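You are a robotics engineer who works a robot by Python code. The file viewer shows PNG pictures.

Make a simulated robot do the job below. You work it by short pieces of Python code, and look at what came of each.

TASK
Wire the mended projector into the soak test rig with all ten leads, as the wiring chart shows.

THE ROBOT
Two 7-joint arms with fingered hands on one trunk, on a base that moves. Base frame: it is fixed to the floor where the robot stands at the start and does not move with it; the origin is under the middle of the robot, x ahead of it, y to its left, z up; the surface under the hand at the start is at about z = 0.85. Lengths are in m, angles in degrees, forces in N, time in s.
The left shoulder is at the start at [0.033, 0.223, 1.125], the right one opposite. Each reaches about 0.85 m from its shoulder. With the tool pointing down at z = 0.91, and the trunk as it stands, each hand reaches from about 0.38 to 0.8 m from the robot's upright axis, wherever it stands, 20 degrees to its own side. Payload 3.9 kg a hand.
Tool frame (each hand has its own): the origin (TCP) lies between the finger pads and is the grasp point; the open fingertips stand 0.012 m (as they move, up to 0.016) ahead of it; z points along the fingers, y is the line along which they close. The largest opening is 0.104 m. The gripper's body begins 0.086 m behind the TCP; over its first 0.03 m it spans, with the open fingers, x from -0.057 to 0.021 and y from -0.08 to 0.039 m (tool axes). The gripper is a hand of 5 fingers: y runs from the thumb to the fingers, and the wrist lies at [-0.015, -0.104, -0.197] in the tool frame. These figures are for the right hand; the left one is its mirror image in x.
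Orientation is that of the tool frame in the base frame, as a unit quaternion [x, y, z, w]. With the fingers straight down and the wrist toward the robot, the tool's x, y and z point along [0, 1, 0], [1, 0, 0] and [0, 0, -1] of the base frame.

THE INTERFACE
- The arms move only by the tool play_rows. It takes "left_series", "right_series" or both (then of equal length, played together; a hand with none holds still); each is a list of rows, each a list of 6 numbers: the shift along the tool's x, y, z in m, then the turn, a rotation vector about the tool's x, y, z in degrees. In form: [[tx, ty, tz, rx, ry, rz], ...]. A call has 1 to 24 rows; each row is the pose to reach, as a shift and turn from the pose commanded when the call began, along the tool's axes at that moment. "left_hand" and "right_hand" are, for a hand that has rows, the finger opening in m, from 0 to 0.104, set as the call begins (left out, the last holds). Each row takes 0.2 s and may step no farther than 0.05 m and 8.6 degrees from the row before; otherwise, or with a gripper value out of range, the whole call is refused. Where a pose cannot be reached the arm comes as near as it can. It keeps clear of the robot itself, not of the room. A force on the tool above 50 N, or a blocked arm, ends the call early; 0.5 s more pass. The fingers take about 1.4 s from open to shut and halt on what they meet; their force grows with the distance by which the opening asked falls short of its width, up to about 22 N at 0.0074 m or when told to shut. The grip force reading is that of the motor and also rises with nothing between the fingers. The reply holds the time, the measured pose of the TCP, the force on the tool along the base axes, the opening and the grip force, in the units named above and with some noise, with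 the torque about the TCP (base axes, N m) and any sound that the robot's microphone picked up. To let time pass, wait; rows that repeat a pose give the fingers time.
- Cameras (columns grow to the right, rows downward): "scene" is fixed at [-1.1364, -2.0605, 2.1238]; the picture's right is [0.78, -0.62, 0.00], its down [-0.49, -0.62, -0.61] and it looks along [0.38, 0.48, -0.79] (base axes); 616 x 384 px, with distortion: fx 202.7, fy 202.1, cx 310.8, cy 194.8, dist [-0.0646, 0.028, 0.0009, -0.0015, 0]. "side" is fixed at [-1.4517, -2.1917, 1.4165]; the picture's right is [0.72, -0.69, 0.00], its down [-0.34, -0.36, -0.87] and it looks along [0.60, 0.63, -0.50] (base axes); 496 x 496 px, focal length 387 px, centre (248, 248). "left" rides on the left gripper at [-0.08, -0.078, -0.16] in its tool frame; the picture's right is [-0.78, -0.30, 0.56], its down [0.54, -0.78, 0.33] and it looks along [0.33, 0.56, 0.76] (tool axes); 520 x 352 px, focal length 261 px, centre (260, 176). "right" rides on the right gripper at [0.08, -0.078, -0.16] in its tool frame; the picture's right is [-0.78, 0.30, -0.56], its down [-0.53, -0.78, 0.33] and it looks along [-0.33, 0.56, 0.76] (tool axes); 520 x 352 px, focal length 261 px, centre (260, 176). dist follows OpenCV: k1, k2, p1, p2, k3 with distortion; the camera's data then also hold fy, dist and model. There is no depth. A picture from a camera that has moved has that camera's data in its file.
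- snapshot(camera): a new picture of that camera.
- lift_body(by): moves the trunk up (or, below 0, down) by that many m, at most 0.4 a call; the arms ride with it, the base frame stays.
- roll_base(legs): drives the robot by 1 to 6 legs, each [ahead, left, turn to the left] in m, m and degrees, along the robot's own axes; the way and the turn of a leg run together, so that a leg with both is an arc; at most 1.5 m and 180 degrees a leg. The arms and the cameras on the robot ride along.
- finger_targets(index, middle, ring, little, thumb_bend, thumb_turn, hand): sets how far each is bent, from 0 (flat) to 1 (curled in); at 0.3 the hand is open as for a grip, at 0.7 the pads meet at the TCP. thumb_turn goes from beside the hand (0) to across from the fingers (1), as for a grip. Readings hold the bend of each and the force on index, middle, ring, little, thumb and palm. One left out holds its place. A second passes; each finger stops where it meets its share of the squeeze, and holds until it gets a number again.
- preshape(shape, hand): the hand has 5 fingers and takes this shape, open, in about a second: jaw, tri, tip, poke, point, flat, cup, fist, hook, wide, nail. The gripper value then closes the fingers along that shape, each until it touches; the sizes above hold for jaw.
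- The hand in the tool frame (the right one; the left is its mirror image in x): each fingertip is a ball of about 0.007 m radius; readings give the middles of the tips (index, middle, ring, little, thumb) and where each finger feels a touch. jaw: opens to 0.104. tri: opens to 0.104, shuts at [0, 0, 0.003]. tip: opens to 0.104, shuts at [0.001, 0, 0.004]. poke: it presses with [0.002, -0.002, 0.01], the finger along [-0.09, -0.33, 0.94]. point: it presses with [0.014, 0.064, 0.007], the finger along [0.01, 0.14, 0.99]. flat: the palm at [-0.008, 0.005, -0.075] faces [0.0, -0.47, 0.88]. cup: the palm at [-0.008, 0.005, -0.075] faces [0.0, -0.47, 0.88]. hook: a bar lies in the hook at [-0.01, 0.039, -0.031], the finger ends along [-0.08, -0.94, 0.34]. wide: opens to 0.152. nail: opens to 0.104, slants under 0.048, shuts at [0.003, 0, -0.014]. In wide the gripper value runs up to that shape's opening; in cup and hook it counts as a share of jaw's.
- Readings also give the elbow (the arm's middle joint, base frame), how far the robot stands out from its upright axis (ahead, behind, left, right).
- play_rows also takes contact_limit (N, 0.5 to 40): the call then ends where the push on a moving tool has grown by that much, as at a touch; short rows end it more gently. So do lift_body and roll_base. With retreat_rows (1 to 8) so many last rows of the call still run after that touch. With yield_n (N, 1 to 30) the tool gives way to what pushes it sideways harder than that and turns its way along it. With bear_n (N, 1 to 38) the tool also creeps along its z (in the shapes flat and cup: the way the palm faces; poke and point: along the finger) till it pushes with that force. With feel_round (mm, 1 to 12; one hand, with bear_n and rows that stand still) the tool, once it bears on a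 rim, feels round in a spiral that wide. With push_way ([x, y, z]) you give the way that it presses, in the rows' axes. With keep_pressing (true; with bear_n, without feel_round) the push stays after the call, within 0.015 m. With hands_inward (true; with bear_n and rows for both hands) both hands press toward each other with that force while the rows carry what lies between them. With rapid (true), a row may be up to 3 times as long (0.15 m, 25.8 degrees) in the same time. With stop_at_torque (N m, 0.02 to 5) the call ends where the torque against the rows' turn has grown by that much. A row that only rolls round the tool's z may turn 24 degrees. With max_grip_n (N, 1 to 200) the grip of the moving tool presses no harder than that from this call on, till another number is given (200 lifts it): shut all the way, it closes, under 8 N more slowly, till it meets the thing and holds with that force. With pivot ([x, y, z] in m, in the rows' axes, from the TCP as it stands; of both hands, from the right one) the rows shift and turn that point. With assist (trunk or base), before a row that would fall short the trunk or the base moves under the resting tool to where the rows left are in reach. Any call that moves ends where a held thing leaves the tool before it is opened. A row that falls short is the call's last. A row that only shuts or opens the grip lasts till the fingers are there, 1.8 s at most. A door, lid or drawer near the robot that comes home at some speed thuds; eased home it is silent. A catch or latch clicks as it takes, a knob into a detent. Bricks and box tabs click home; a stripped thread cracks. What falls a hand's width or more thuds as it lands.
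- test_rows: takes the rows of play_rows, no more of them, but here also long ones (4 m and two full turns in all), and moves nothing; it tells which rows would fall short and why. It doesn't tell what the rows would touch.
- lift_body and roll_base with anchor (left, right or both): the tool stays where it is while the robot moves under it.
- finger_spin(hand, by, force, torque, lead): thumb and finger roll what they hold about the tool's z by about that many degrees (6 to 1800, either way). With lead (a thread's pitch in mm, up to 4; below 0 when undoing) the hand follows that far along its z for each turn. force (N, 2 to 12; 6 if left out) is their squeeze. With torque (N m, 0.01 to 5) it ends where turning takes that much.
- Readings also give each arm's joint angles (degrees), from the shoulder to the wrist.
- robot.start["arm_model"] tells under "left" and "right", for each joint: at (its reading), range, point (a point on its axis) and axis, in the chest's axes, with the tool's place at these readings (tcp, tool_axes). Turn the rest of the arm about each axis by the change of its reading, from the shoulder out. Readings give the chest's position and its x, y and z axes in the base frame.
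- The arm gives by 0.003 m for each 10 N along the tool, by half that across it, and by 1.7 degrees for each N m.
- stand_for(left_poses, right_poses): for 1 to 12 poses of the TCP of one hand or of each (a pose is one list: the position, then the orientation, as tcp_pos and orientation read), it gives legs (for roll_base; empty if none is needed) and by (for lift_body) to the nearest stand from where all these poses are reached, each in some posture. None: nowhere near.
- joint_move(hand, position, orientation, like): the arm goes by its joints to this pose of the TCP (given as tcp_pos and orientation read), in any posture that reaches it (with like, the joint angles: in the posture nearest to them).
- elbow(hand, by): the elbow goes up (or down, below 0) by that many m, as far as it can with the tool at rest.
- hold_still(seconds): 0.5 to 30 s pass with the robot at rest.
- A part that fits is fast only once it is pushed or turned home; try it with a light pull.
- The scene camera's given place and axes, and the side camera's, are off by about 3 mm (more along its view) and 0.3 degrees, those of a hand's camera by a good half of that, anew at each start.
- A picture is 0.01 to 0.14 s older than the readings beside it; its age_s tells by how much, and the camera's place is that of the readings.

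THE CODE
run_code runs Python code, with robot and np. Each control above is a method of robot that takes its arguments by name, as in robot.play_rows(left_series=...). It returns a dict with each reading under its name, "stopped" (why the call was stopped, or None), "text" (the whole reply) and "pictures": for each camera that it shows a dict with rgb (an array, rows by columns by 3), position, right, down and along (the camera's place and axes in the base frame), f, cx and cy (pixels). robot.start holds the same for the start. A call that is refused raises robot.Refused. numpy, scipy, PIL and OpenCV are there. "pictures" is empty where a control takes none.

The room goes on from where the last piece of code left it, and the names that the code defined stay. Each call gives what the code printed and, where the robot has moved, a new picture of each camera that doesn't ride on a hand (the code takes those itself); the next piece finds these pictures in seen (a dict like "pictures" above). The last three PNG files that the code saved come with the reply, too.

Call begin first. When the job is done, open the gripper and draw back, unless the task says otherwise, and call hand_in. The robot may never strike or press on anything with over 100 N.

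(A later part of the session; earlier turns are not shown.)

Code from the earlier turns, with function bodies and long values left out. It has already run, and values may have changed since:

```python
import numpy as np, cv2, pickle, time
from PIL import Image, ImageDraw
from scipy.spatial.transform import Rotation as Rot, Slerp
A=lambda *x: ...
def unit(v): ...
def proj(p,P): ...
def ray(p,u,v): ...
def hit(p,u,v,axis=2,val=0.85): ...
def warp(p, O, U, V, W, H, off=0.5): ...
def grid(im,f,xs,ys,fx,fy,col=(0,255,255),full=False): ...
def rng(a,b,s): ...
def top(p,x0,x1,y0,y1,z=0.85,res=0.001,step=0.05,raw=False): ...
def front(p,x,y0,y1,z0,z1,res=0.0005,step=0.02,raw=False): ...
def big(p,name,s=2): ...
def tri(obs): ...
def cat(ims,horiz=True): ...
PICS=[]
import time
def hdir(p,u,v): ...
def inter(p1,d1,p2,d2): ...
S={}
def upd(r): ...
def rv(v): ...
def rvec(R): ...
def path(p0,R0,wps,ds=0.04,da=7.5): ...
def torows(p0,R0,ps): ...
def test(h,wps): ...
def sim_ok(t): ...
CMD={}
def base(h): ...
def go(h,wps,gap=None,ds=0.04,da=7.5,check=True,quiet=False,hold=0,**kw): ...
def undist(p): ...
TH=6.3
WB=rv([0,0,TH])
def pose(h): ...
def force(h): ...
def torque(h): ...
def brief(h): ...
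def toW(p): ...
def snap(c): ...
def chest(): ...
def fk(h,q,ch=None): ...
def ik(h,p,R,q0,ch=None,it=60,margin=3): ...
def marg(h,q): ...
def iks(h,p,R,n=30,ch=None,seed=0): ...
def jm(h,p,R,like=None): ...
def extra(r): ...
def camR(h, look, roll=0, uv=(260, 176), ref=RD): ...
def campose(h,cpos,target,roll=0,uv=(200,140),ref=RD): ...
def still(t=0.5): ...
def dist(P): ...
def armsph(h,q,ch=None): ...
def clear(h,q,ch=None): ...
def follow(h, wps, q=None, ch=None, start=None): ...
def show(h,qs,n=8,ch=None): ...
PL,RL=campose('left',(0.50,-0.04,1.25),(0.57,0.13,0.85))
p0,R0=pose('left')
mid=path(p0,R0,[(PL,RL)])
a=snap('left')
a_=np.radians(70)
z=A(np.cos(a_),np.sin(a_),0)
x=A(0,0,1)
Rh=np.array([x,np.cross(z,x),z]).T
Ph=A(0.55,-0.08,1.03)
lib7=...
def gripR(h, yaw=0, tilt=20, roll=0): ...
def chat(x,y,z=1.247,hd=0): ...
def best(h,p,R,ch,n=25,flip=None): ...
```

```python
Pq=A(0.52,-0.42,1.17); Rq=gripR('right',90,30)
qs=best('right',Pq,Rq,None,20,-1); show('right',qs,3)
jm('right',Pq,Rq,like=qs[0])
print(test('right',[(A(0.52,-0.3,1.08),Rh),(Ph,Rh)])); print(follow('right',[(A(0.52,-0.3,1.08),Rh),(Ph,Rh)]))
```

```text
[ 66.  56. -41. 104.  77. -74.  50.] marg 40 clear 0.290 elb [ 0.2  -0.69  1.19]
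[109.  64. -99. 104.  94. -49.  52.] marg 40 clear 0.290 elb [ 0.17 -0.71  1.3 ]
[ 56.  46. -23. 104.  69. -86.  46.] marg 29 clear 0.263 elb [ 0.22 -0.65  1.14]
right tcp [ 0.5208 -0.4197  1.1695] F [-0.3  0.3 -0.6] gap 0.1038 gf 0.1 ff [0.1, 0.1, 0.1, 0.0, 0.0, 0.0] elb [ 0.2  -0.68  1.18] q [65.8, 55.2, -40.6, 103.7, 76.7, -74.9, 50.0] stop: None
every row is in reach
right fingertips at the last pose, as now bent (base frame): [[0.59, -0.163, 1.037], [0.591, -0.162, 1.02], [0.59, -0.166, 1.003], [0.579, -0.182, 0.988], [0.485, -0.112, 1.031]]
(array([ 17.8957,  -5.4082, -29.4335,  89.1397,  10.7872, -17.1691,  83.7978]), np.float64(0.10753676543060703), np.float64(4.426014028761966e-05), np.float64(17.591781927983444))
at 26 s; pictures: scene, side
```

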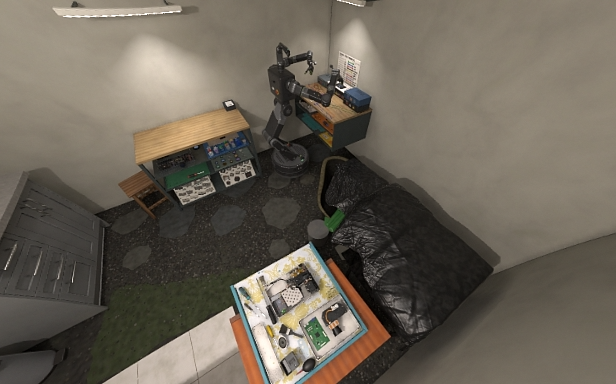

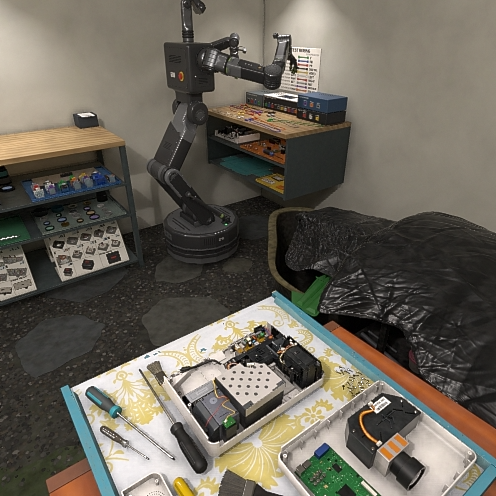

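```python
PL,RL=campose('left',(0.53,-0.09,1.33),(0.55,-0.11,1.03),uv=(170,150))
print(PL,follow('left',(PL,RL)))
go('left',(PL,RL))
go('right',[(A(0.52,-0.3,1.08),Rh),(Ph,Rh)])
def hview(p,h,plane='x',res=0.0004,raw=False):
    P,R=p['Rr'] if h=='right' else p['L']
    if plane=='x': # y right, z down
        im=warp(p,P+R@A(0,-0.08,-0.13),R[:,1]*res,R[:,2]*res,int(0.15/res),int(0.16/res))
        return grid(im,'%.2f',rng(-0.08,0.07,0.02),rng(-0.13,0.03,0.02),lambda a:(a+0.08)/res,lambda b:(b+0.13)/res)
    else:
        im=warp(p,P+R@A(-0.08,0,-0.13),R[:,0]*res,R[:,2]*res,int(0.13/res),int(0.16/res))
        return grid(im,'%.2f',rng(-0.08,0.05,0.02),rng(-0.13,0.03,0.02),lambda a:(a+0.08)/res,lambda b:(b+0.13)/res)
ims=[];own=[]
for sh in ['jaw','tri','tip','nail']:
    upd(robot.preshape(shape=sh,hand='right'))
    for g in (0.03,0.02,0.012):
        go('right',(None,None),gap=g,check=False,quiet=True,hold=1); still()
        print(sh,g,S['right_finger_gap'],S['right_fingertips'],S['right_bend'])
    ims.append(hview(snap('left'),'right')); own.append(Image.fromarray(snap('right')['rgb'][130:330,190:378]).resize((376,400),Image.LANCZOS))
cat([cat(ims),cat(own)],False).save('a.png')
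```

```text
[ 0.5304 -0.023   1.1467] (array([  86.9334,   30.2876,  -61.2461,   75.1526,   75.4726, -104.4364,   39.4984]), np.float64(0.06075432391600957), np.float64(6.938676811067283e-06), np.float64(4.680997341588892))
left tcp [ 0.5312 -0.0233  1.1462] F [ 0.1 -0.4 -0.1] gap 0.1037 gf 0.1 ff [0.0, 0.0, 0.1, 0.0, 0.1, 0.1] elb [0.3  0.18 1.26] q [91.3, 32.7, -69.1, 75.9, 81.4, -100.0, 40.3] stop: None
right tcp [ 0.5488 -0.0804  1.0318] F [-0.3  0.3 -0.6] gap 0.1038 gf 0.0 ff [0.1, 0.0, 0.0, 0.0, 0.0, 0.1] elb [ 0.13 -0.39  0.94] q [18.4, -4.0, -31.3, 89.8, 5.9, -17.0, 90.7] stop: None
jaw 0.03 0.0294 [[0.0064, 0.0223, 0.0036], [-0.0104, 0.0224, 0.004], [-0.0273, 0.0235, -0.0004], [-0.0423, 0.0254, -0.0124], [0.0002, -0.0227, 0.0026]] [0.58, 0.59, 0.58, 0.58, 0.59, 1.0]
jaw 0.02 0.0191 [[0.0055, 0.0171, 0.0037], [-0.0114, 0.0157, 0.0034], [-0.0276, 0.0179, -0.0004], [-0.0423, 0.0193, -0.0117], [-0.0005, -0.0179, 0.0033]] [0.62, 0.62, 0.62, 0.62, 0.63, 1.0]
jaw 0.012 0.0128 [[0.006, 0.0128, 0.0049], [-0.0114, 0.0135, 0.0038], [-0.0267, 0.0144, 0.0002], [-0.0427, 0.0161, -0.0127], [0.0, -0.014, 0.0033]] [0.66, 0.66, 0.65, 0.65, 0.65, 1.0]
tri 0.03 0.0284 [[0.0087, 0.0223, 0.0042], [-0.0089, 0.0217, 0.0041], [-0.0249, -0.0071, -0.0548], [-0.0358, -0.0077, -0.062], [0.0004, -0.0225, 0.003]] [0.58, 0.59, 0.95, 0.96, 0.59, 1.0]
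tri 0.02 0.0199 [[0.0092, 0.0173, 0.0039], [-0.009, 0.0166, 0.0038], [-0.0249, -0.0071, -0.0548], [-0.0368, -0.0087, -0.0624], [0.0005, -0.0184, 0.0025]] [0.63, 0.63, 0.95, 0.96, 0.63, 1.0]
tri 0.012 0.0117 [[0.0096, 0.0119, 0.0029], [-0.0092, 0.013, 0.0045], [-0.0249, -0.0071, -0.0548], [-0.0359, -0.0074, -0.0619], [0.0001, -0.0139, 0.0033]] [0.65, 0.65, 0.95, 0.96, 0.66, 1.0]
tip 0.03 0.0314 [[0.0, 0.0218, 0.0034], [-0.009, -0.0043, -0.0473], [-0.0249, -0.0071, -0.0548], [-0.0363, -0.0084, -0.0619], [-0.0004, -0.0228, 0.0029]] [0.58, 0.93, 0.95, 0.96, 0.58, 1.0]
tip 0.02 0.0195 [[-0.0003, 0.017, 0.0043], [-0.009, -0.0043, -0.0473], [-0.0249, -0.0071, -0.0548], [-0.0363, -0.0083, -0.0619], [-0.0002, -0.018, 0.0027]] [0.61, 0.93, 0.95, 0.96, 0.62, 1.0]
tip 0.012 0.0129 [[0.0001, 0.0134, 0.0041], [-0.009, -0.0043, -0.0473], [-0.0249, -0.0071, -0.0548], [-0.0363, -0.0083, -0.0619], [-0.0009, -0.0136, 0.0031]] [0.65, 0.93, 0.95, 0.96, 0.65, 1.0]
nail 0.03 0.0302 [[0.0015, 0.0223, -0.0136], [-0.0092, -0.004, -0.0469], [-0.0249, -0.0071, -0.0548], [-0.0352, -0.0095, -0.0614], [0.002, -0.0225, -0.0146]] [0.7, 0.93, 0.95, 0.96, 0.5, 1.0]
nail 0.02 0.0201 [[0.0032, 0.0171, -0.014], [-0.0092, -0.004, -0.0469], [-0.0249, -0.0071, -0.0548], [-0.0363, -0.0091, -0.0619], [0.0033, -0.017, -0.0149]] [0.72, 0.93, 0.95, 0.96, 0.5, 1.0]
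nail 0.012 0.0123 [[0.0031, 0.0127, -0.0137], [-0.0092, -0.004, -0.0469], [-0.0254, -0.0068, -0.055], [-0.0371, -0.008, -0.0622], [0.0033, -0.0138, -0.0146]] [0.74, 0.93, 0.95, 0.96, 0.5, 1.0]
at 58 s; pictures: scene, side, a.png
```

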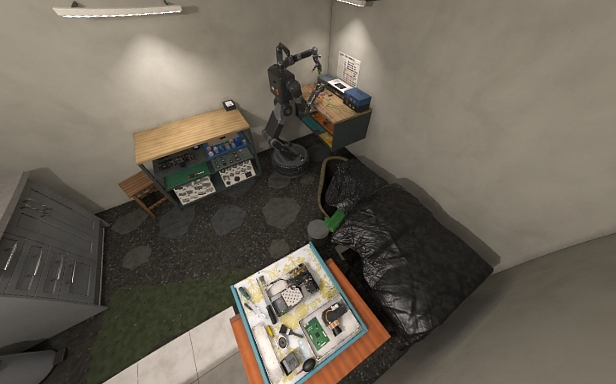

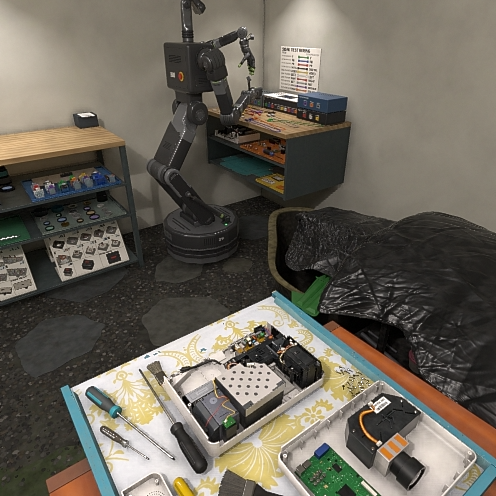

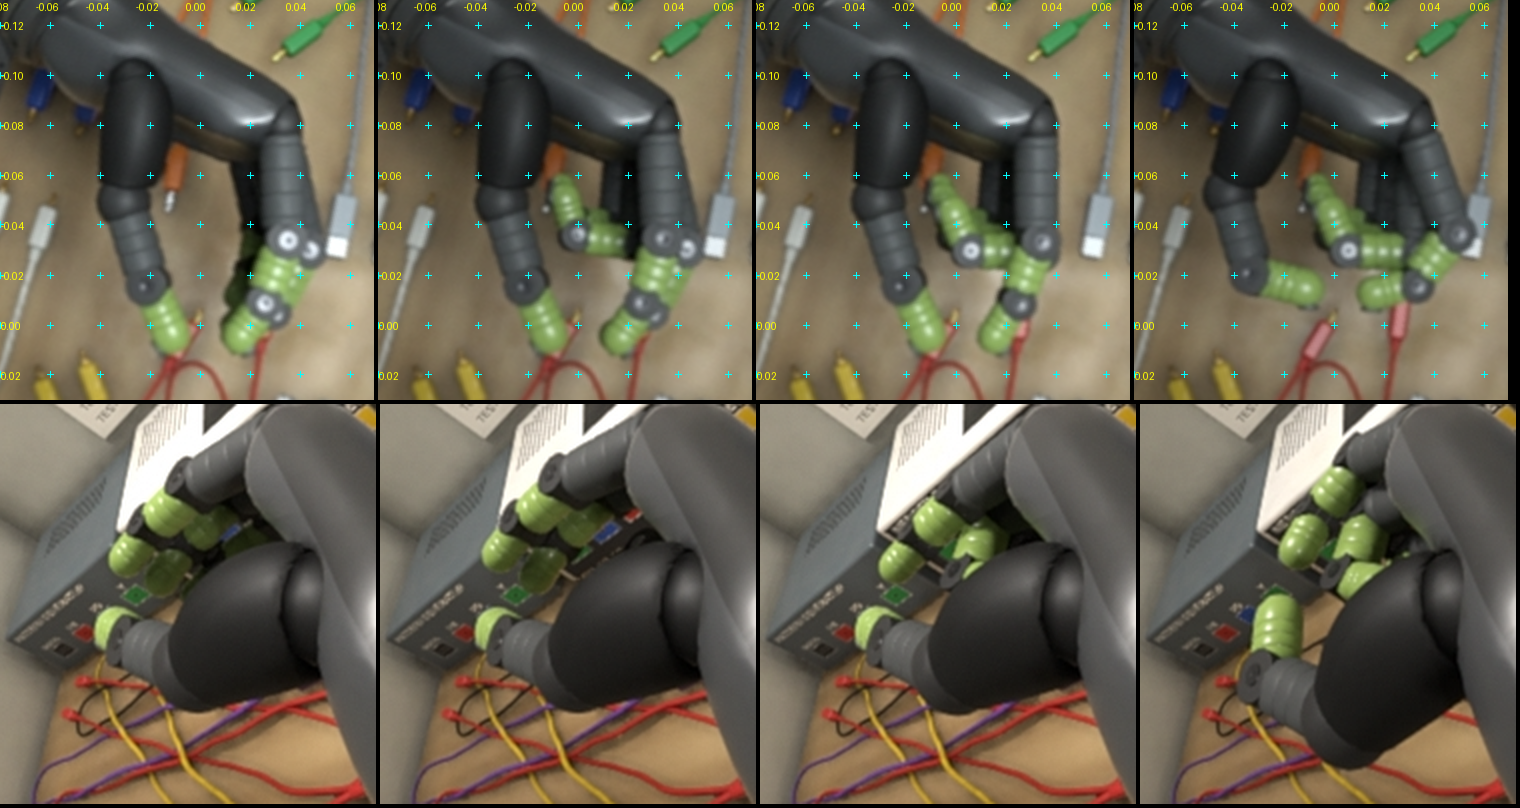

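```python
upd(robot.preshape(shape='tip',hand='right')); upd(robot.preshape(shape='tip',hand='left'))
go('right',[(A(0.52,-0.3,1.08),Rh),(A(0.5,-0.36,1.1),gripR('right',90,30))],gap=0.03)
go('left',(A(0.5,-0.04,1.1),gripR('left',-90,30)),gap=0.03)
lib8=r'''
def bpos():
    x,y,hd=S['robot x, y, heading']; p=WB@A(x,y,0); return A(p[0],p[1],hd+TH)
def drive(x=None,y=None,hd=None,**kw):
    b=bpos(); x=b[0] if x is None else x; y=b[1] if y is None else y
    d=rv([0,0,-b[2]])@A(x-b[0],y-b[1],0)
    legs=[[float(d[0]),float(d[1]),0]] if np.linalg.norm(d)>0.003 else []
    if hd is not None and abs(hd-b[2])>0.5: legs.append([0,0,float(hd-b[2])])
    if not legs: return
    r=upd(robot.roll_base(legs=legs,**kw)); extra(r); CMD.clear(); st=r['stopped']; still(); print('base',bpos(),st,S['stands out'])
def elb(h,by):
    r=upd(robot.elbow(hand=h,by=by)); extra(r); brief(h)
'''
open('lib8.py','w').write(lib8); exec(lib8)
print(bpos())
drive(x=0.15)
brief('left');brief('right')
```

```text
right tcp [ 0.4983 -0.3591  1.0994] F [-0.5 -0.3 -0.3] gap 0.0289 gf 0.0 ff [0.1, 0.0, 0.1, 0.0, 0.1, 0.0] elb [ 0.2  -0.69  1.18] q [65.1, 56.4, -55.4, 113.3, 68.0, -63.0, 63.3] stop: None
left tcp [ 0.4992 -0.0383  1.0991] F [-0.7  0.  -0.2] gap 0.0299 gf 0.1 ff [0.0, 0.0, 0.1, 0.0, 0.0, 0.1] elb [0.2  0.29 1.19] q [67.7, 56.9, -58.9, 112.6, 68.7, -61.5, 63.2] stop: None
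[ 0.0045 -0.2032  0.2   ]
base [ 0.1488 -0.2028  0.2   ] None [0.544, 0.324, 0.565, 0.564]
left tcp [ 0.6438 -0.0398  1.0995] F [-0.6  0.1  0.5] gap 0.029 gf 0.0 ff [0.0, 0.0, 0.1, 0.0, 0.1, 0.1] elb [0.34 0.29 1.19] q [67.6, 57.0, -58.8, 112.4, 69.4, -61.0, 62.5] stop: None
right tcp [ 0.6438 -0.3596  1.1007] F [ 0.6 -0.4  0.2] gap 0.0289 gf 0.1 ff [0.0, 0.0, 0.1, 0.1, 0.0, 0.0] elb [ 0.34 -0.69  1.18] q [65.1, 56.3, -55.4, 113.1, 68.0, -63.0, 63.2] stop: None
at 69 s; pictures: scene, side
```

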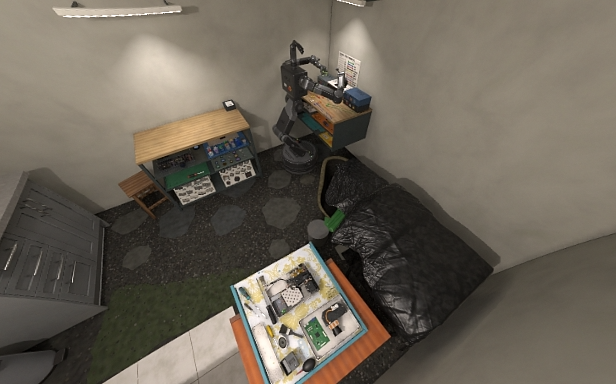

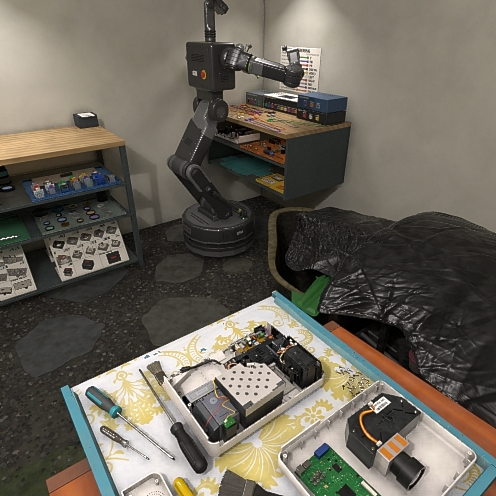

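```python
elb('left',-0.10); print(S['stands out'],clear('left',S['left_joint angles']))
lib9=r'''
def handpts(h,p,R):
    s=1 if h=='right' else -1
    T=A([[0,0.015,0.003],[0,-0.015,0.003],[0.005,0.035,-0.035],[0.003,-0.032,-0.05],[0.012,0.033,-0.08],[-0.047,0.025,-0.04],[-0.047,0.025,-0.07],[-0.02,0.02,-0.032],[0.012,-0.03,-0.085]])*A(s,1,1)
    r=A(0.007,0.007,0.009,0.01,0.011,0.008,0.011,0.008,0.013)
    return p+T@R.T,r
def selfclear(h,q,qo=None,ch=None):
    o='left' if h=='right' else 'right'; qo=A(S[o+'_joint angles']) if qo is None else qo
    def al(h,q):
        P,r=armsph(h,q,ch); p,R=fk(h,q,ch)[:2]; P2,r2=handpts(h,p,R); return np.r_[P[2:],P2],np.r_[r[2:],r2]
    P,r=al(h,q);Q,s=al(o,qo)
    return (np.linalg.norm(P[:,None]-Q[None],axis=2)-r[:,None]-s[None]).min()
def predict(h,ps_,q=None,ch=None):
    q=A(S[h+'_joint angles']) if q is None else q; cm=1;hm=1;sm=1;em=0
    for p,R in ps_:
        q,e=ik(h,p,R,q,ch,margin=1); cm=min(cm,clear(h,q,ch)); em=max(em,e)
        P,r=handpts(h,p,R); hm=min(hm,(dist(P)-r)[2:].min()); sm=min(sm,selfclear(h,q,None,ch))
    return q,cm,hm,sm,em
def go(h,wps,gap=None,ds=0.04,da=7.5,check=True,quiet=False,hold=0,cmin=0.02,hmin=0.003,smin=0.01,**kw):
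    if isinstance(wps,tuple): wps=[wps]
    p0,R0=base(h)
    w2=[];Rl=R0;pl_=p0
    for p,R in wps:
        Rl=Rl if R is None else R; pl_=pl_ if p is None else A(p); w2.append((pl_,Rl))
    ps_=path(p0,R0,w2,ds,da); ps_+= [ps_[-1]]*hold
    if check:
        tp=ps_ if len(ps_)<=24 else [ps_[int(round(i))] for i in np.linspace(0,len(ps_)-1,24)]
        q,cm,hm,sm,em=predict(h,tp)
        c0=clear(h,S[h+'_joint angles']); s0=selfclear(h,A(S[h+'_joint angles']))
        if cm<min(cmin,c0-0.002) or hm<hmin or sm<min(smin,s0-0.002):
            print('NOT MOVED: clearance arm %.3f hand %.3f self %.3f'%(cm,hm,sm),q.round(0)); raise RuntimeError('clearance')
        t=robot.test_rows(**{h+'_series':torows(p0,R0,tp)})['text']
        if 'every row is in reach' not in t:
            print('NOT MOVED:',t.split('\n')[0]); raise RuntimeError('unreachable')
    while ps_:
        n=24 if (not check or len(ps_)<=10 or h=='right') else 8
        ch,ps_=ps_[:n],ps_[n:]
        k={h+'_series':torows(p0,R0,ch)}
        if gap is not None: k[h+'_hand']=float(gap); gap=None
        r=upd(robot.play_rows(**k,**kw))
        extra(r)
        if r['stopped'] or 'bear_n' in kw:
            CMD.pop(h,None); break
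        p0,R0=ch[-1]; CMD[h]=(p0,R0)
        if check and ps_:
            cm=predict(h,ps_)[1]
            if cm<min(cmin,c0)-0.012: brief(h); raise RuntimeError('halted: clearance %.3f'%cm)
    if not quiet or r['stopped']: brief(h)
    return r
'''
open('lib9.py','w').write(lib9); exec(lib9)
# candidate close-up poses for right camera
for cp,tg in [((0.60,-0.2,1.02),(0.776,-0.15,0.885)),((0.60,-0.12,1.02),(0.776,-0.08,0.885))]:
  for roll in (-30,0,30):
    P,R=campose('right',cp,tg,roll=roll,uv=(170,130)); p0,R0=pose('right')
    print(roll,P,[np.round(v,3) for v in predict('right',path(p0,R0,[(P,R)]))])
```

```text
left tcp [ 0.6437 -0.0401  1.1   ] F [-0.4 -0.2 -1.5] gap 0.029 gf 0.1 ff [0.1, 0.1, 0.0, 0.1, 0.0, 0.1] elb [0.35 0.23 1.08] q [45.3, 40.5, -25.0, 112.4, 58.7, -82.2, 51.6] stop: None
[0.544, 0.324, 0.508, 0.565] 0.05419732391386639
-30 [ 0.7611 -0.2462  0.92  ] [array([ 60.618,  24.483, -78.553,  84.468,  14.058, -49.409,  45.709]), np.float64(0.013), np.float64(0.011), np.float64(0.144), np.float64(0.0)]
0 [ 0.7329 -0.244   0.884 ] [array([ 50.384,  25.679, -72.069,  87.471,   6.435, -51.165,  73.684]), np.float64(0.02), np.float64(-0.01), np.float64(0.144), np.float64(0.0)]
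30 [ 0.7051 -0.2198  0.8567] [array([ 40.641,  22.874, -66.319,  88.781,  -0.81 , -53.812, 101.24 ]), np.float64(0.032), np.float64(0.012), np.float64(0.144), np.float64(0.0)]
-30 [ 0.7597 -0.1741  0.9218] [array([ 64.117,  12.64 , -83.349,  77.153,  11.943, -55.81 ,  51.111]), np.float64(0.057), np.float64(0.019), np.float64(0.079), np.float64(0.0)]
0 [ 0.7316 -0.1723  0.8857] [array([ 54.129,  14.325, -77.216,  80.897,   3.392, -58.492,  78.774]), np.float64(0.049), np.float64(0.012), np.float64(0.079), np.float64(0.0)]
30 [ 0.7046 -0.1481  0.8577] [array([ 44.493,  11.562, -71.61 ,  81.367,  -4.574, -60.807, 105.95 ]), np.float64(0.034), np.float64(0.015), np.float64(0.079), np.float64(0.0)]
at 70 s; pictures: scene, side
```

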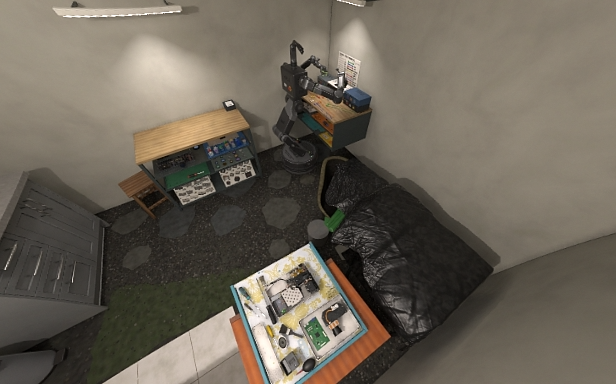

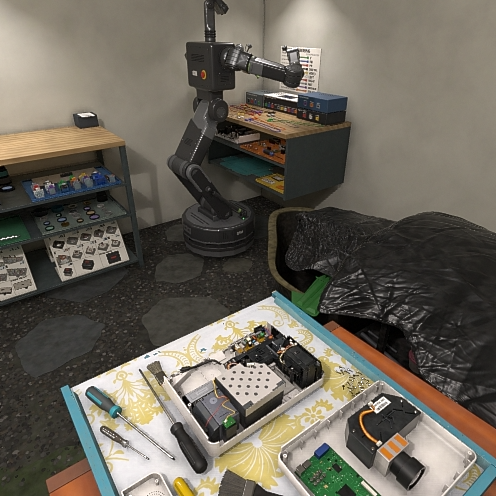

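```python
CAL=[]
for y,x,z,yaw,t,ro in [(-0.22,0.70,0.92,45,50,-10),(-0.2,0.70,0.92,10,60,0),(-0.26,0.66,0.93,70,20,-30),(-0.36,0.65,0.93,30,55,-10),(-0.5,0.65,0.93,30,55,-10),(-0.55,0.64,0.94,70,20,-35),(-0.48,0.66,0.98,0,65,0)]:
    try:
        go('right',(A(x,y,z),gripR('right',yaw,t,ro)),gap=0.005); still(); p=snap('right'); CAL.append(p); print(p['id'],p['position'])
    except RuntimeError as e: print(e)
cat([cat([p['rgb'] for p in CAL[:3]]),cat([p['rgb'] for p in CAL[3:6]])],False).save('a.png')
cat([front(CAL[0],0.776,-0.32,-0.03,0.85,0.93,res=0.00025),front(CAL[1],0.776,-0.32,-0.03,0.85,0.93,res=0.00025)],False).save('b.png')
```

```text
right tcp [ 0.7008 -0.2199  0.9217] F [ 0.1  0.4 -0.3] gap 0.0048 gf 0.1 ff [0.0, 0.1, 0.0, 0.0, 0.0, 0.0] elb [ 0.35 -0.51  1.  ] q [35.7, 18.6, -63.9, 97.2, -22.6, -71.4, 128.7] stop: None
15 [ 0.5768 -0.1944  1.069 ]
right tcp [ 0.6999 -0.1997  0.9214] F [ 0.7 -0.4 -0.1] gap 0.0048 gf 0.0 ff [0.0, 0.0, 0.1, 0.1, 0.0, 0.0] elb [ 0.35 -0.39  0.98] q [33.5, -3.5, -59.8, 78.1, -40.0, -94.4, 154.1] stop: None
16 [ 0.5908 -0.1398  1.0688]
right tcp [ 0.6594 -0.2598  0.9307] F [ 0.3 -0.8  0.8] gap 0.0048 gf 0.1 ff [0.0, 0.0, 0.0, 0.1, 0.0, 0.1] elb [ 0.37 -0.56  1.04] q [43.0, 28.7, -75.8, 109.3, -20.4, -79.3, 101.2] stop: None
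17 [ 0.5211 -0.1863  1.0455]
right tcp [ 0.6499 -0.3598  0.93  ] F [ 0.2 -0.5  0.2] gap 0.0048 gf 0.0 ff [0.0, 0.0, 0.0, 0.0, 0.0, 0.1] elb [ 0.29 -0.6   1.  ] q [26.1, 36.1, -60.6, 114.0, -28.7, -80.4, 141.5] stop: None
18 [ 0.5249 -0.3117  1.0724]
right tcp [ 0.6515 -0.4986  0.9308] F [-0.1 -0.3  0.5] gap 0.0048 gf 0.0 ff [0.0, 0.0, 0.1, 0.1, 0.1, 0.0] elb [ 0.24 -0.7   1.08] q [20.8, 58.0, -53.3, 114.9, -22.2, -63.2, 151.0] stop: None
19 [ 0.5255 -0.4519  1.073 ]
right tcp [ 0.6408 -0.5505  0.9406] F [-0.6  0.5  0.1] gap 0.0048 gf 0.0 ff [0.0, 0.0, 0.1, 0.0, 0.0, 0.0] elb [ 0.22 -0.73  1.16] q [26.3, 73.4, -60.8, 113.9, -30.4, -43.4, 123.5] stop: None
20 [ 0.4928 -0.4728  1.0423]
right tcp [ 0.659  -0.4793  0.98  ] F [ 0.6  0.1 -0.2] gap 0.0048 gf 0.1 ff [0.1, 0.0, 0.0, 0.1, 0.0, 0.0] elb [ 0.28 -0.6   1.  ] q [22.4, 34.9, -44.6, 114.6, -29.8, -95.5, 152.7] stop: None
21 [ 0.5501 -0.4027  1.1217]
at 90 s; pictures: scene, side, a.png, b.png
```

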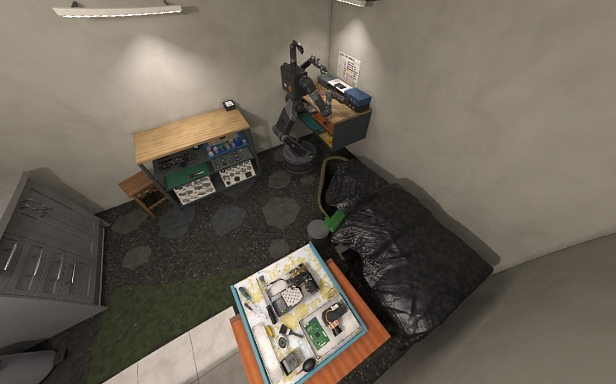

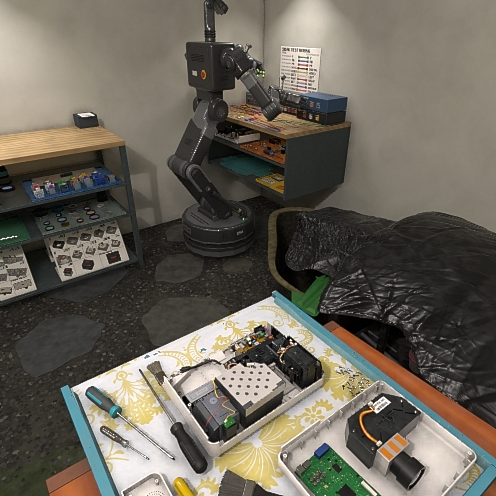

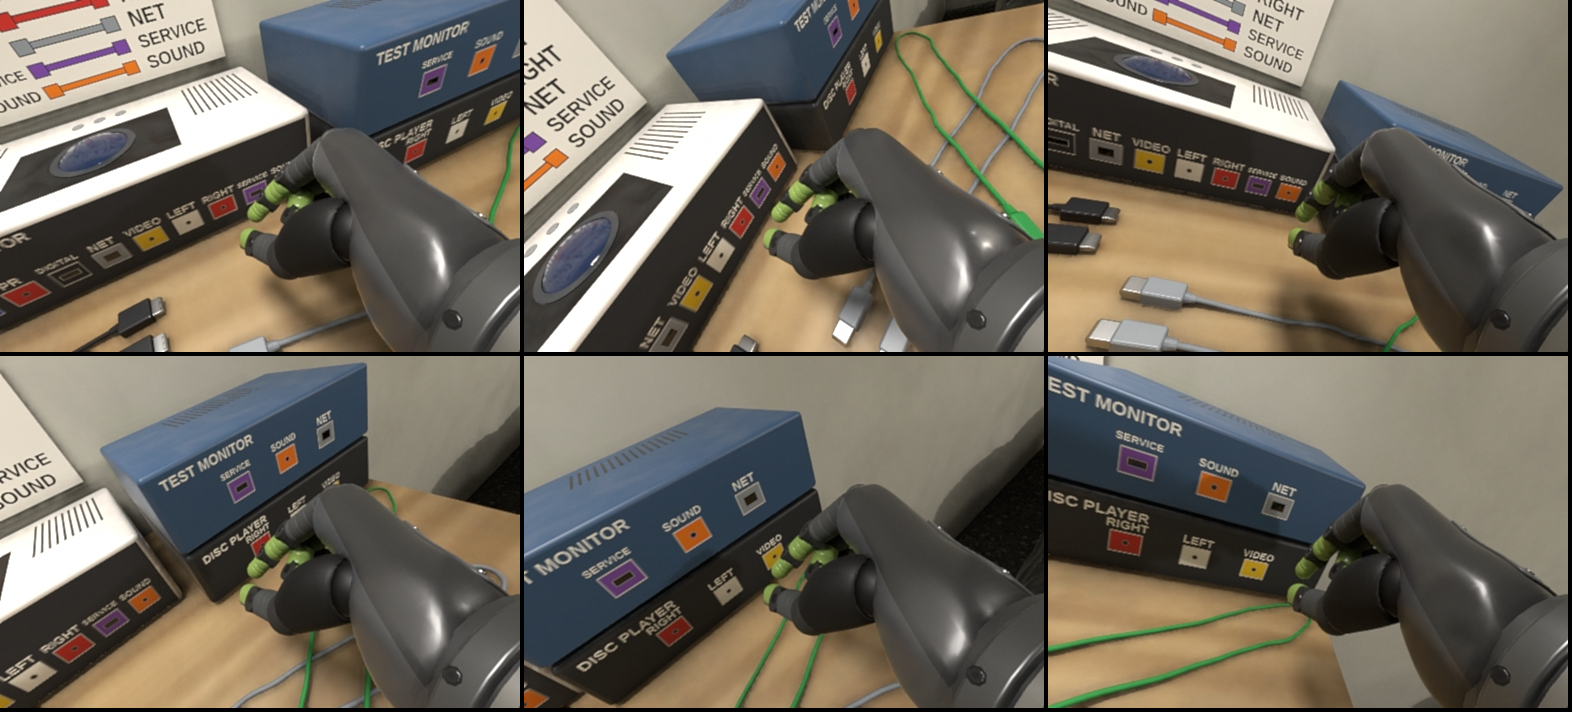

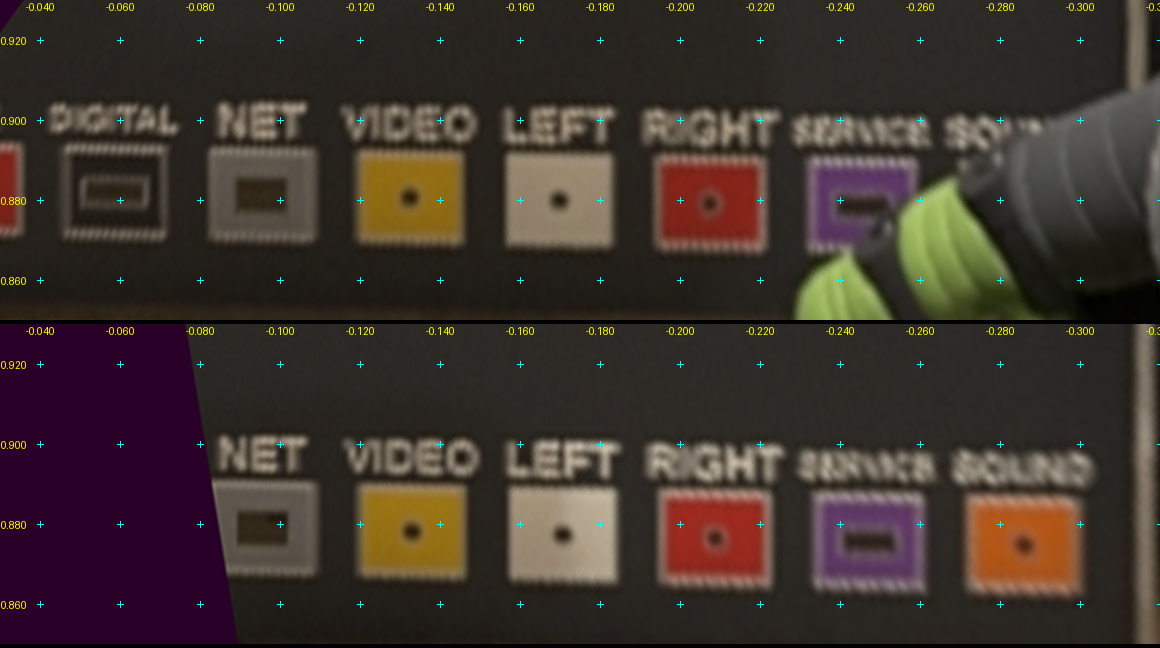

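```python
go('right',(A(0.6,-0.42,1.05),gripR('right',50,35,0)))
for y,x,z,yaw,t,ro in [(-0.12,0.70,0.93,-45,50,-10),(-0.16,0.70,0.92,-10,60,0),(-0.02,0.68,0.93,-70,20,-30),(0.06,0.70,0.93,-30,55,-10),(0.17,0.71,0.93,-25,55,-10),(0.22,0.70,0.94,-20,35,-35),(0.15,0.66,0.95,0,20,0)]:
    try:
        go('left',(A(x,y,z),gripR('left',yaw,t,ro)),gap=0.005); still(); p=snap('left'); CAL.append(p); print(p['id'],p['position'],S['stands out'])
    except RuntimeError as e: print(e)
cat([cat([p['rgb'] for p in CAL[7:10]]),cat([p['rgb'] for p in CAL[10:13]])],False).save('a.png')
```

```text
right tcp [ 0.5996 -0.4197  1.0518] F [0.4 0.3 0.2] gap 0.0048 gf 0.1 ff [0.0, 0.0, 0.0, 0.0, 0.0, 0.0] elb [ 0.29 -0.69  1.11] q [37.0, 56.9, -38.0, 134.2, 29.9, -85.7, 107.3] stop: None
left tcp [ 0.6981 -0.1215  0.9277] F [-1.1 -0.1 -0.3] gap 0.005 gf 0.0 ff [0.0, 0.0, 0.0, 0.0, 0.0, 0.0] elb [0.26 0.07 0.94] q [15.9, 11.5, -33.5, 103.2, -24.7, -58.2, 101.3] stop: None
22 [ 0.5766 -0.145   1.0761] [0.572, 0.324, 0.345, 0.568]
left tcp [ 0.6993 -0.161   0.9199] F [-0.4 -0.7 -0.1] gap 0.005 gf 0.2 ff [0.0, 0.0, 0.0, 0.1, 0.1, 0.1] elb [ 0.3  -0.02  0.96] q [23.1, -4.5, -45.1, 84.3, -50.9, -84.6, 143.6] stop: None
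23 [ 0.5891 -0.2213  1.0671] [0.57, 0.325, 0.282, 0.568]
left tcp [ 0.6798 -0.0202  0.9297] F [-0.3  0.4  0. ] gap 0.005 gf 0.0 ff [0.0, 0.1, 0.0, 0.1, 0.1, 0.0] elb [0.29 0.23 1.03] q [29.3, 42.1, -54.8, 110.9, -17.3, -60.1, 92.9] stop: None
24 [ 0.541  -0.0929  1.0424] [0.555, 0.324, 0.507, 0.567]
left tcp [0.7006 0.0589 0.9287] F [ 0.8 -0.6 -0.1] gap 0.005 gf 0.1 ff [0.0, 0.0, 0.1, 0.0, 0.1, 0.0] elb [0.24 0.22 1.  ] q [15.9, 38.0, -35.6, 106.1, -22.4, -58.2, 129.8] stop: None
25 [0.575  0.011  1.0683] [0.573, 0.324, 0.495, 0.567]
left tcp [0.7098 0.1686 0.93  ] F [-0.2  1.5  1.1] gap 0.005 gf 0.1 ff [0.0, 0.0, 0.0, 0.0, 0.1, 0.0] elb [0.23 0.26 1.04] q [14.3, 47.7, -29.8, 100.4, -16.6, -50.5, 133.9] stop: None
26 [0.5892 0.1105 1.0696] [0.583, 0.324, 0.539, 0.567]
left tcp [0.7011 0.2194 0.9384] F [-0.8  0.3 -0.3] gap 0.005 gf 0.1 ff [0.1, 0.0, 0.0, 0.0, 0.1, 0.0] elb [0.26 0.24 1.03] q [20.5, 44.2, -37.1, 97.5, -32.2, -73.2, 117.3] stop: None
27 [0.6196 0.0728 1.0374] [0.572, 0.324, 0.523, 0.567]
left tcp [0.6609 0.1472 0.9492] F [ 0.3 -0.8 -0.6] gap 0.005 gf 0.1 ff [0.0, 0.1, 0.0, 0.0, 0.0, 0.1] elb [0.33 0.17 1.01] q [32.0, 27.5, -23.9, 99.6, -5.4, -112.1, 106.1] stop: None
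28 [0.6809 0.071  1.1242] [0.526, 0.324, 0.442, 0.567]
at 109 s; pictures: scene, side, a.png
```

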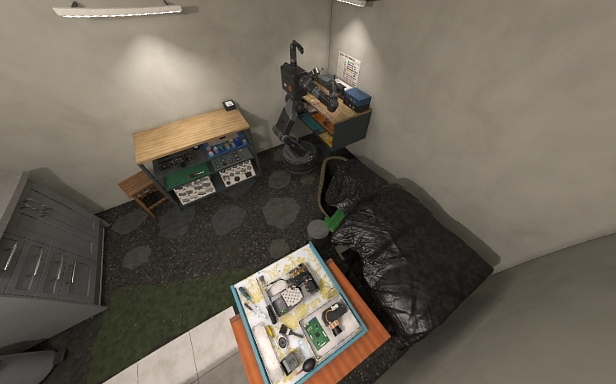

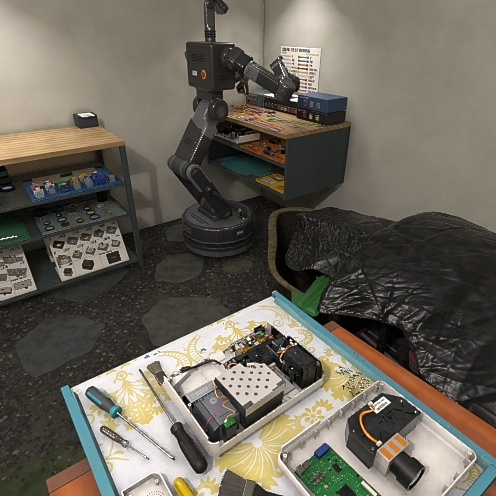

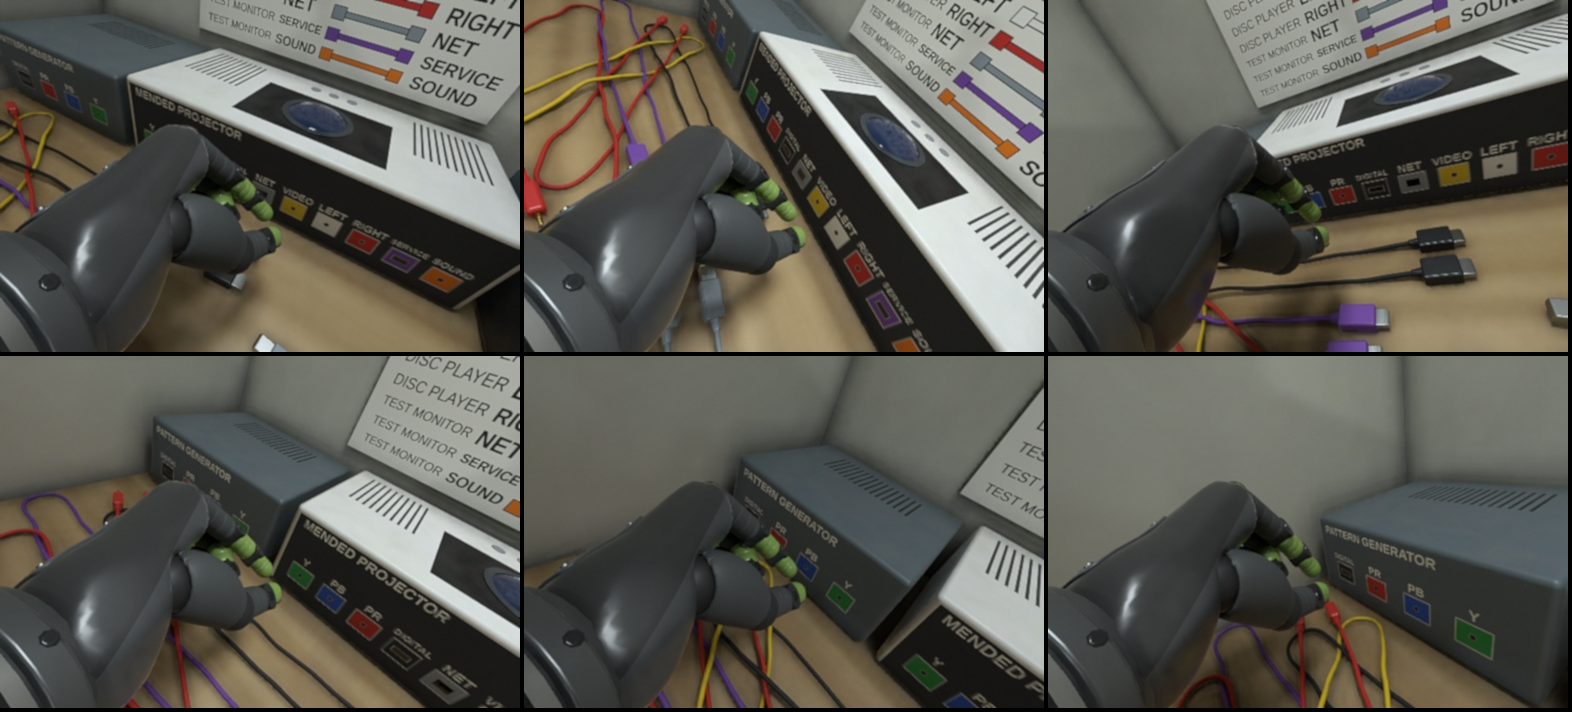

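```python
lib10=r'''
from scipy.optimize import least_squares, minimize
from scipy import ndimage as ndi
def symc(p,C,search=0.006,res=0.0004,hw=0.0155,hh=0.0135):
    n=int((0.0165+search)/res)+2
    im=warp(p,C+A(0,n*res,n*res),A(0,-res,0),A(0,0,-res),2*n+1,2*n+1).astype('f4')
    cor=C+A([[0,a*hw,b*hh] for a in(-1,1) for b in(-1,1)]); uv,z=proj(p,cor)
    if z.min()<0.05 or uv[:,0].min()<2 or uv[:,0].max()>518 or uv[:,1].min()<2 or uv[:,1].max()>350: return None
    im=cv2.GaussianBlur(im,(0,0),1.2)
    a=int(hw/res);b=int(hh/res)
    X,Y=np.meshgrid(np.arange(-a,a+1),np.arange(-b,b+1)); M=~((abs(X)*res<0.009)&(abs(Y)*res<0.006))
    def cost(c):
        w=cv2.getRectSubPix(im,(2*a+1,2*b+1),(float(c[0]),float(c[1])))
        d=(w-w[::-1,::-1])[M]; v=w[M]-w[M].mean(0)
        return (d**2).sum()/(2*(v**2).sum()+1e-6)
    s=int(search/res); cs=[(cost((n+i,n+j)),n+i,n+j) for i in range(-s,s+1,2) for j in range(-s,s+1,2)]
    c=min(cs); r=minimize(cost,c[1:],method='Nelder-Mead',options=dict(xatol=0.02,fatol=1e-5,initial_simplex=A(c[1:])+A([[0,0],[1,0],[0,1]])))
    Pn=C+A(0,(n-r.x[0])*res,(n-r.x[1])*res)
    return Pn,r.fun,proj(p,Pn)[0]
HE={'left':np.zeros(6),'right':np.zeros(6)}
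def corr(p,he=None):
    he=HE[p['cam']] if he is None else he
    raw=p.get('raw') or {k:p[k] for k in ['position','right','down','along']}
    B=Rot.from_matrix(np.array([raw['right'],raw['down'],raw['along']]).T).as_matrix()
    q=dict(p); q['raw']=raw; q['position']=raw['position']+B@he[:3]; B=B@rv(he[3:])
    q['right'],q['down'],q['along']=B.T; return q
'''
open('lib10.py','w').write(lib10); exec(lib10)
PN=['Y','PB','PR','DIGITAL','NET','VIDEO','LEFT','RIGHT','SERVICE','SOUND']
cat([front(CAL[12],0.78,0.1,0.33,0.85,0.94,res=0.0004),front(CAL[4],0.73,-0.6,-0.35,0.85,1.0,res=0.0004)]).save('a.png')
cat([front(CAL[10],0.78,-0.12,0.1,0.85,0.94,res=0.0004),front(CAL[5],0.73,-0.6,-0.35,0.85,1.0,res=0.0004)]).save('b.png')
```

```text
at 109 s; pictures: a.png, b.png
```

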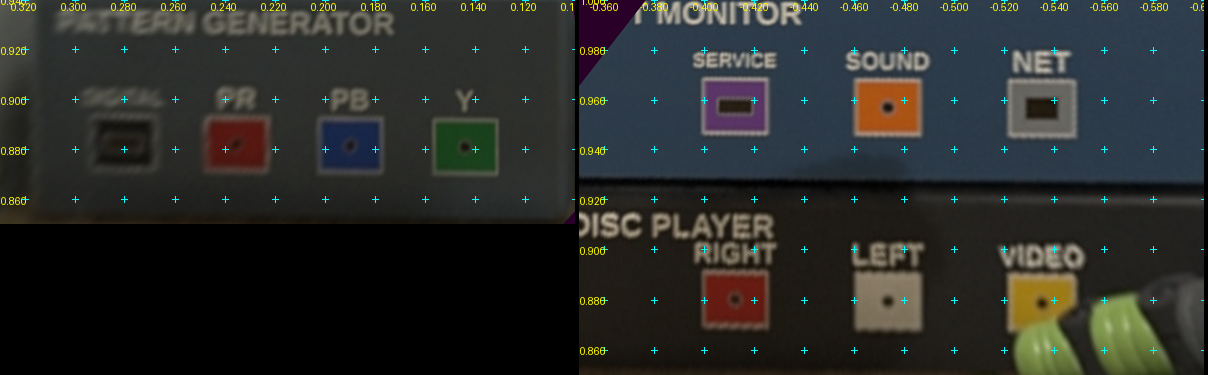

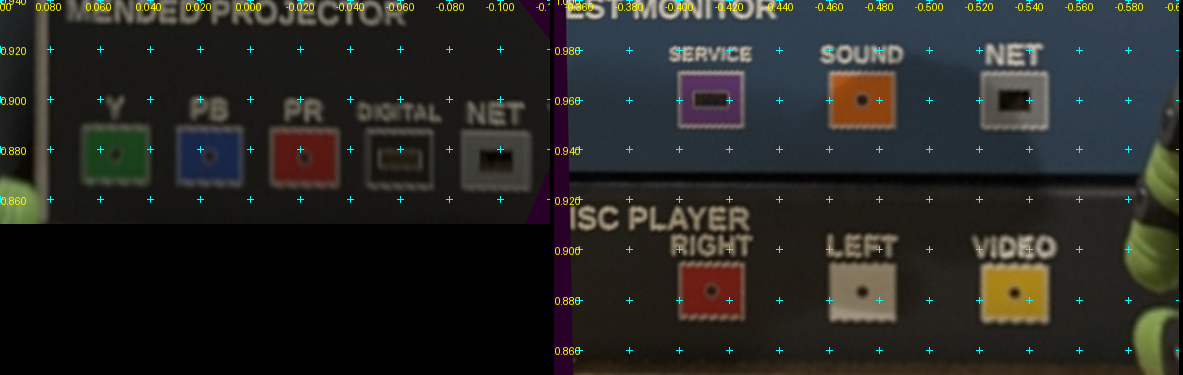

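```python
SK={}
for i,n in enumerate(PN): SK['P_'+n]=A(0.776-0.0005*i,0.054-0.0372*i,0.883)
for n,y in zip(['Y','PB','PR','DIGITAL'],[0.144,0.19,0.235,0.28]): SK['G_'+n]=A(0.778,y,0.883)
for n,y in zip(['RIGHT','LEFT','VIDEO'],[-0.412,-0.473,-0.534]): SK['D_'+n]=A(0.727,y,0.883)
for n,y in zip(['SERVICE','SOUND','NET'],[-0.412,-0.473,-0.534]): SK['T_'+n]=A(0.727,y,0.96)
def detect(p,names=None,thr=0.12,search=0.006):
    o={}
    for n in names or SK:
        d=SK[n]-p['position']
        if np.linalg.norm(d)>0.48 or unit(d)[0]<0.25: continue
        r=symc(p,SK[n],search)
        if r and r[1]<thr: o[n]=r
    return o
t=time.time()
OBS=[]
for p in CAL:
    o=detect(p); print(p['id'],{n:(round(r[1],2)) for n,r in o.items()})
    OBS+=[(p['id'],n,r[2]) for n,r in o.items()]
print(time.time()-t)
def bundle(OBS,pp=0.0003,pr_=0.05):
    names=sorted({n for _,n,_ in OBS}); ids=sorted({i for i,_,_ in OBS})
    def unpack(x): return {'left':x[:6],'right':x[6:12]},dict(zip(names,x[12:12+3*len(names)].reshape(-1,3))),dict(zip(ids,x[12+3*len(names):].reshape(-1,6)))
    def f(x):
        he,X,d=unpack(x); C={i:corr(PICS[i],he[PICS[i]['cam']]+d[i]) for i in ids}
        r=[(proj(C[i],X[n])[0]-uv)/0.25 for i,n,uv in OBS]
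        return np.r_[np.concatenate(r),x[:3]/0.002,x[3:6]/0.25,x[6:9]/0.002,x[9:12]/0.25,np.concatenate([np.r_[d[i][:3]/pp,d[i][3:]/pr_] for i in ids]),np.concatenate([(X[n]-SK[n])/0.02 for n in names])]
    x0=np.r_[HE['left'],HE['right'],np.concatenate([SK[n] for n in names]),np.zeros(6*len(ids))]
    r=least_squares(f,x0,loss='soft_l1',x_scale='jac'); he,X,d=unpack(r.x)
    res=r.fun[:2*len(OBS)].reshape(-1,2)*0.25
    return he,X,d,res
he,X,d,res=bundle(OBS)
print(he); print('rms',np.sqrt((res**2).mean()),np.abs(res).max())
for n in SK: print(n,X.get(n),sum(1 for o in OBS if o[1]==n))
for i in d: print(i,d[i][:3]*1000,d[i][3:])
```

```text
15 {'P_DIGITAL': np.float64(0.06), 'P_NET': np.float64(0.09), 'P_VIDEO': np.float64(0.03), 'P_LEFT': np.float64(0.02), 'P_RIGHT': np.float64(0.06), 'D_LEFT': np.float64(0.03), 'D_VIDEO': np.float64(0.08), 'T_SERVICE': np.float64(0.03), 'T_SOUND': np.float64(0.0)}
16 {'P_VIDEO': np.float64(0.04), 'P_LEFT': np.float64(0.09), 'P_RIGHT': np.float64(0.05), 'P_SERVICE': np.float64(0.06), 'P_SOUND': np.float64(0.05), 'D_RIGHT': np.float64(0.12), 'D_LEFT': np.float64(0.06), 'D_VIDEO': np.float64(0.07), 'T_SERVICE': np.float64(0.03)}
17 {'P_NET': np.float64(0.06), 'P_VIDEO': np.float64(0.04), 'P_LEFT': np.float64(0.03), 'P_RIGHT': np.float64(0.07)}
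18 {'P_RIGHT': np.float64(0.05), 'P_SERVICE': np.float64(0.04), 'P_SOUND': np.float64(0.04), 'T_SERVICE': np.float64(0.01), 'T_SOUND': np.float64(0.0), 'T_NET': np.float64(0.05)}
19 {'D_RIGHT': np.float64(0.04), 'D_LEFT': np.float64(0.03), 'T_SERVICE': np.float64(0.0), 'T_SOUND': np.float64(0.0), 'T_NET': np.float64(0.01)}
20 {'D_RIGHT': np.float64(0.04), 'D_LEFT': np.float64(0.05), 'D_VIDEO': np.float64(0.03), 'T_SOUND': np.float64(0.1)}
21 {'D_LEFT': np.float64(0.02), 'T_SOUND': np.float64(0.01), 'T_NET': np.float64(0.02)}
22 {'P_VIDEO': np.float64(0.05), 'P_LEFT': np.float64(0.02), 'P_RIGHT': np.float64(0.03), 'P_SERVICE': np.float64(0.01), 'P_SOUND': np.float64(0.04)}
23 {'P_PR': np.float64(0.1), 'P_DIGITAL': np.float64(0.1), 'P_NET': np.float64(0.1), 'P_VIDEO': np.float64(0.04), 'P_LEFT': np.float64(0.02), 'P_RIGHT': np.float64(0.03), 'P_SERVICE': np.float64(0.02)}
24 {'P_PR': np.float64(0.06), 'P_NET': np.float64(0.09), 'P_VIDEO': np.float64(0.04), 'P_LEFT': np.float64(0.02)}
25 {'P_Y': np.float64(0.06), 'P_PB': np.float64(0.06), 'P_PR': np.float64(0.04), 'P_DIGITAL': np.float64(0.05)}
26 {'P_Y': np.float64(0.04), 'G_Y': np.float64(0.04)}
27 {'G_Y': np.float64(0.02), 'G_PB': np.float64(0.12)}
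28 {'P_Y': np.float64(0.07)}
22.683239698410034
{'left': array([-0.    ,  0.0003, -0.0012,  0.1031,  0.2632, -0.0032]), 'right': array([-0.0004,  0.0011, -0.0015,  0.1167, -0.0928, -0.1276])}
rms 0.06190102559306562 0.20266781803371714
P_Y [0.7762 0.052  0.8833] 3
P_PB [0.7756 0.015  0.883 ] 1
P_PR [ 0.7737 -0.0218  0.884 ] 3
P_DIGITAL [ 0.773  -0.0586  0.8839] 3
P_NET [ 0.7725 -0.0955  0.8838] 4
P_VIDEO [ 0.7719 -0.1322  0.8838] 6
P_LEFT [ 0.7714 -0.1691  0.8837] 6
P_RIGHT [ 0.7712 -0.2062  0.8832] 6
P_SERVICE [ 0.7705 -0.2432  0.8831] 4
P_SOUND [ 0.7699 -0.2801  0.8833] 3
G_Y [0.777  0.1411 0.8843] 2
G_PB [0.7794 0.1878 0.8828] 1
G_PR None 0
G_DIGITAL None 0
D_RIGHT [ 0.7264 -0.4121  0.884 ] 3
D_LEFT [ 0.7255 -0.4721  0.8843] 5
D_VIDEO [ 0.7246 -0.532   0.8848] 3
T_SERVICE [ 0.7261 -0.4117  0.9601] 4
T_SOUND [ 0.7253 -0.4718  0.9604] 5
T_NET [ 0.7246 -0.5319  0.9605] 3
15 [0.058  0.0984 0.345 ] [-0.0169  0.003  -0.009 ]
16 [-0.0936 -0.4567 -0.2442] [ 0.1176 -0.0061  0.0071]
17 [-0.08   -0.108  -0.0253] [ 0.0096 -0.0119  0.0174]
18 [ 0.1277  0.1028 -0.02  ] [-0.0129  0.0163 -0.0162]
19 [ 0.0652 -0.3223  0.1039] [0.0345 0.0135 0.008 ]
20 [-0.0895  0.2813 -0.0621] [-0.0286 -0.0172 -0.0081]
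21 [ 0.0054  0.2619 -0.0568] [-0.0309 -0.0011 -0.0038]
22 [ 0.0526  0.8665 -0.1633] [-0.0775  0.0137  0.0018]
23 [ 0.3306 -0.6933  0.0947] [ 0.0398  0.0201 -0.0343]
24 [-0.0571 -0.2621  0.0358] [ 0.0281 -0.0083 -0.0121]
25 [-0.1075 -0.0304  0.032 ] [ 0.0073 -0.012   0.0099]
26 [-0.0798 -0.1231  0.1109] [ 0.0218 -0.0119  0.005 ]
27 [-0.0876  0.1835 -0.0098] [-0.015  -0.007   0.0123]
28 [ 0.0448  0.2305 -0.1457] [-0.0254  0.0144  0.0119]
at 109 s; pictures: none, as the robot has not moved
```

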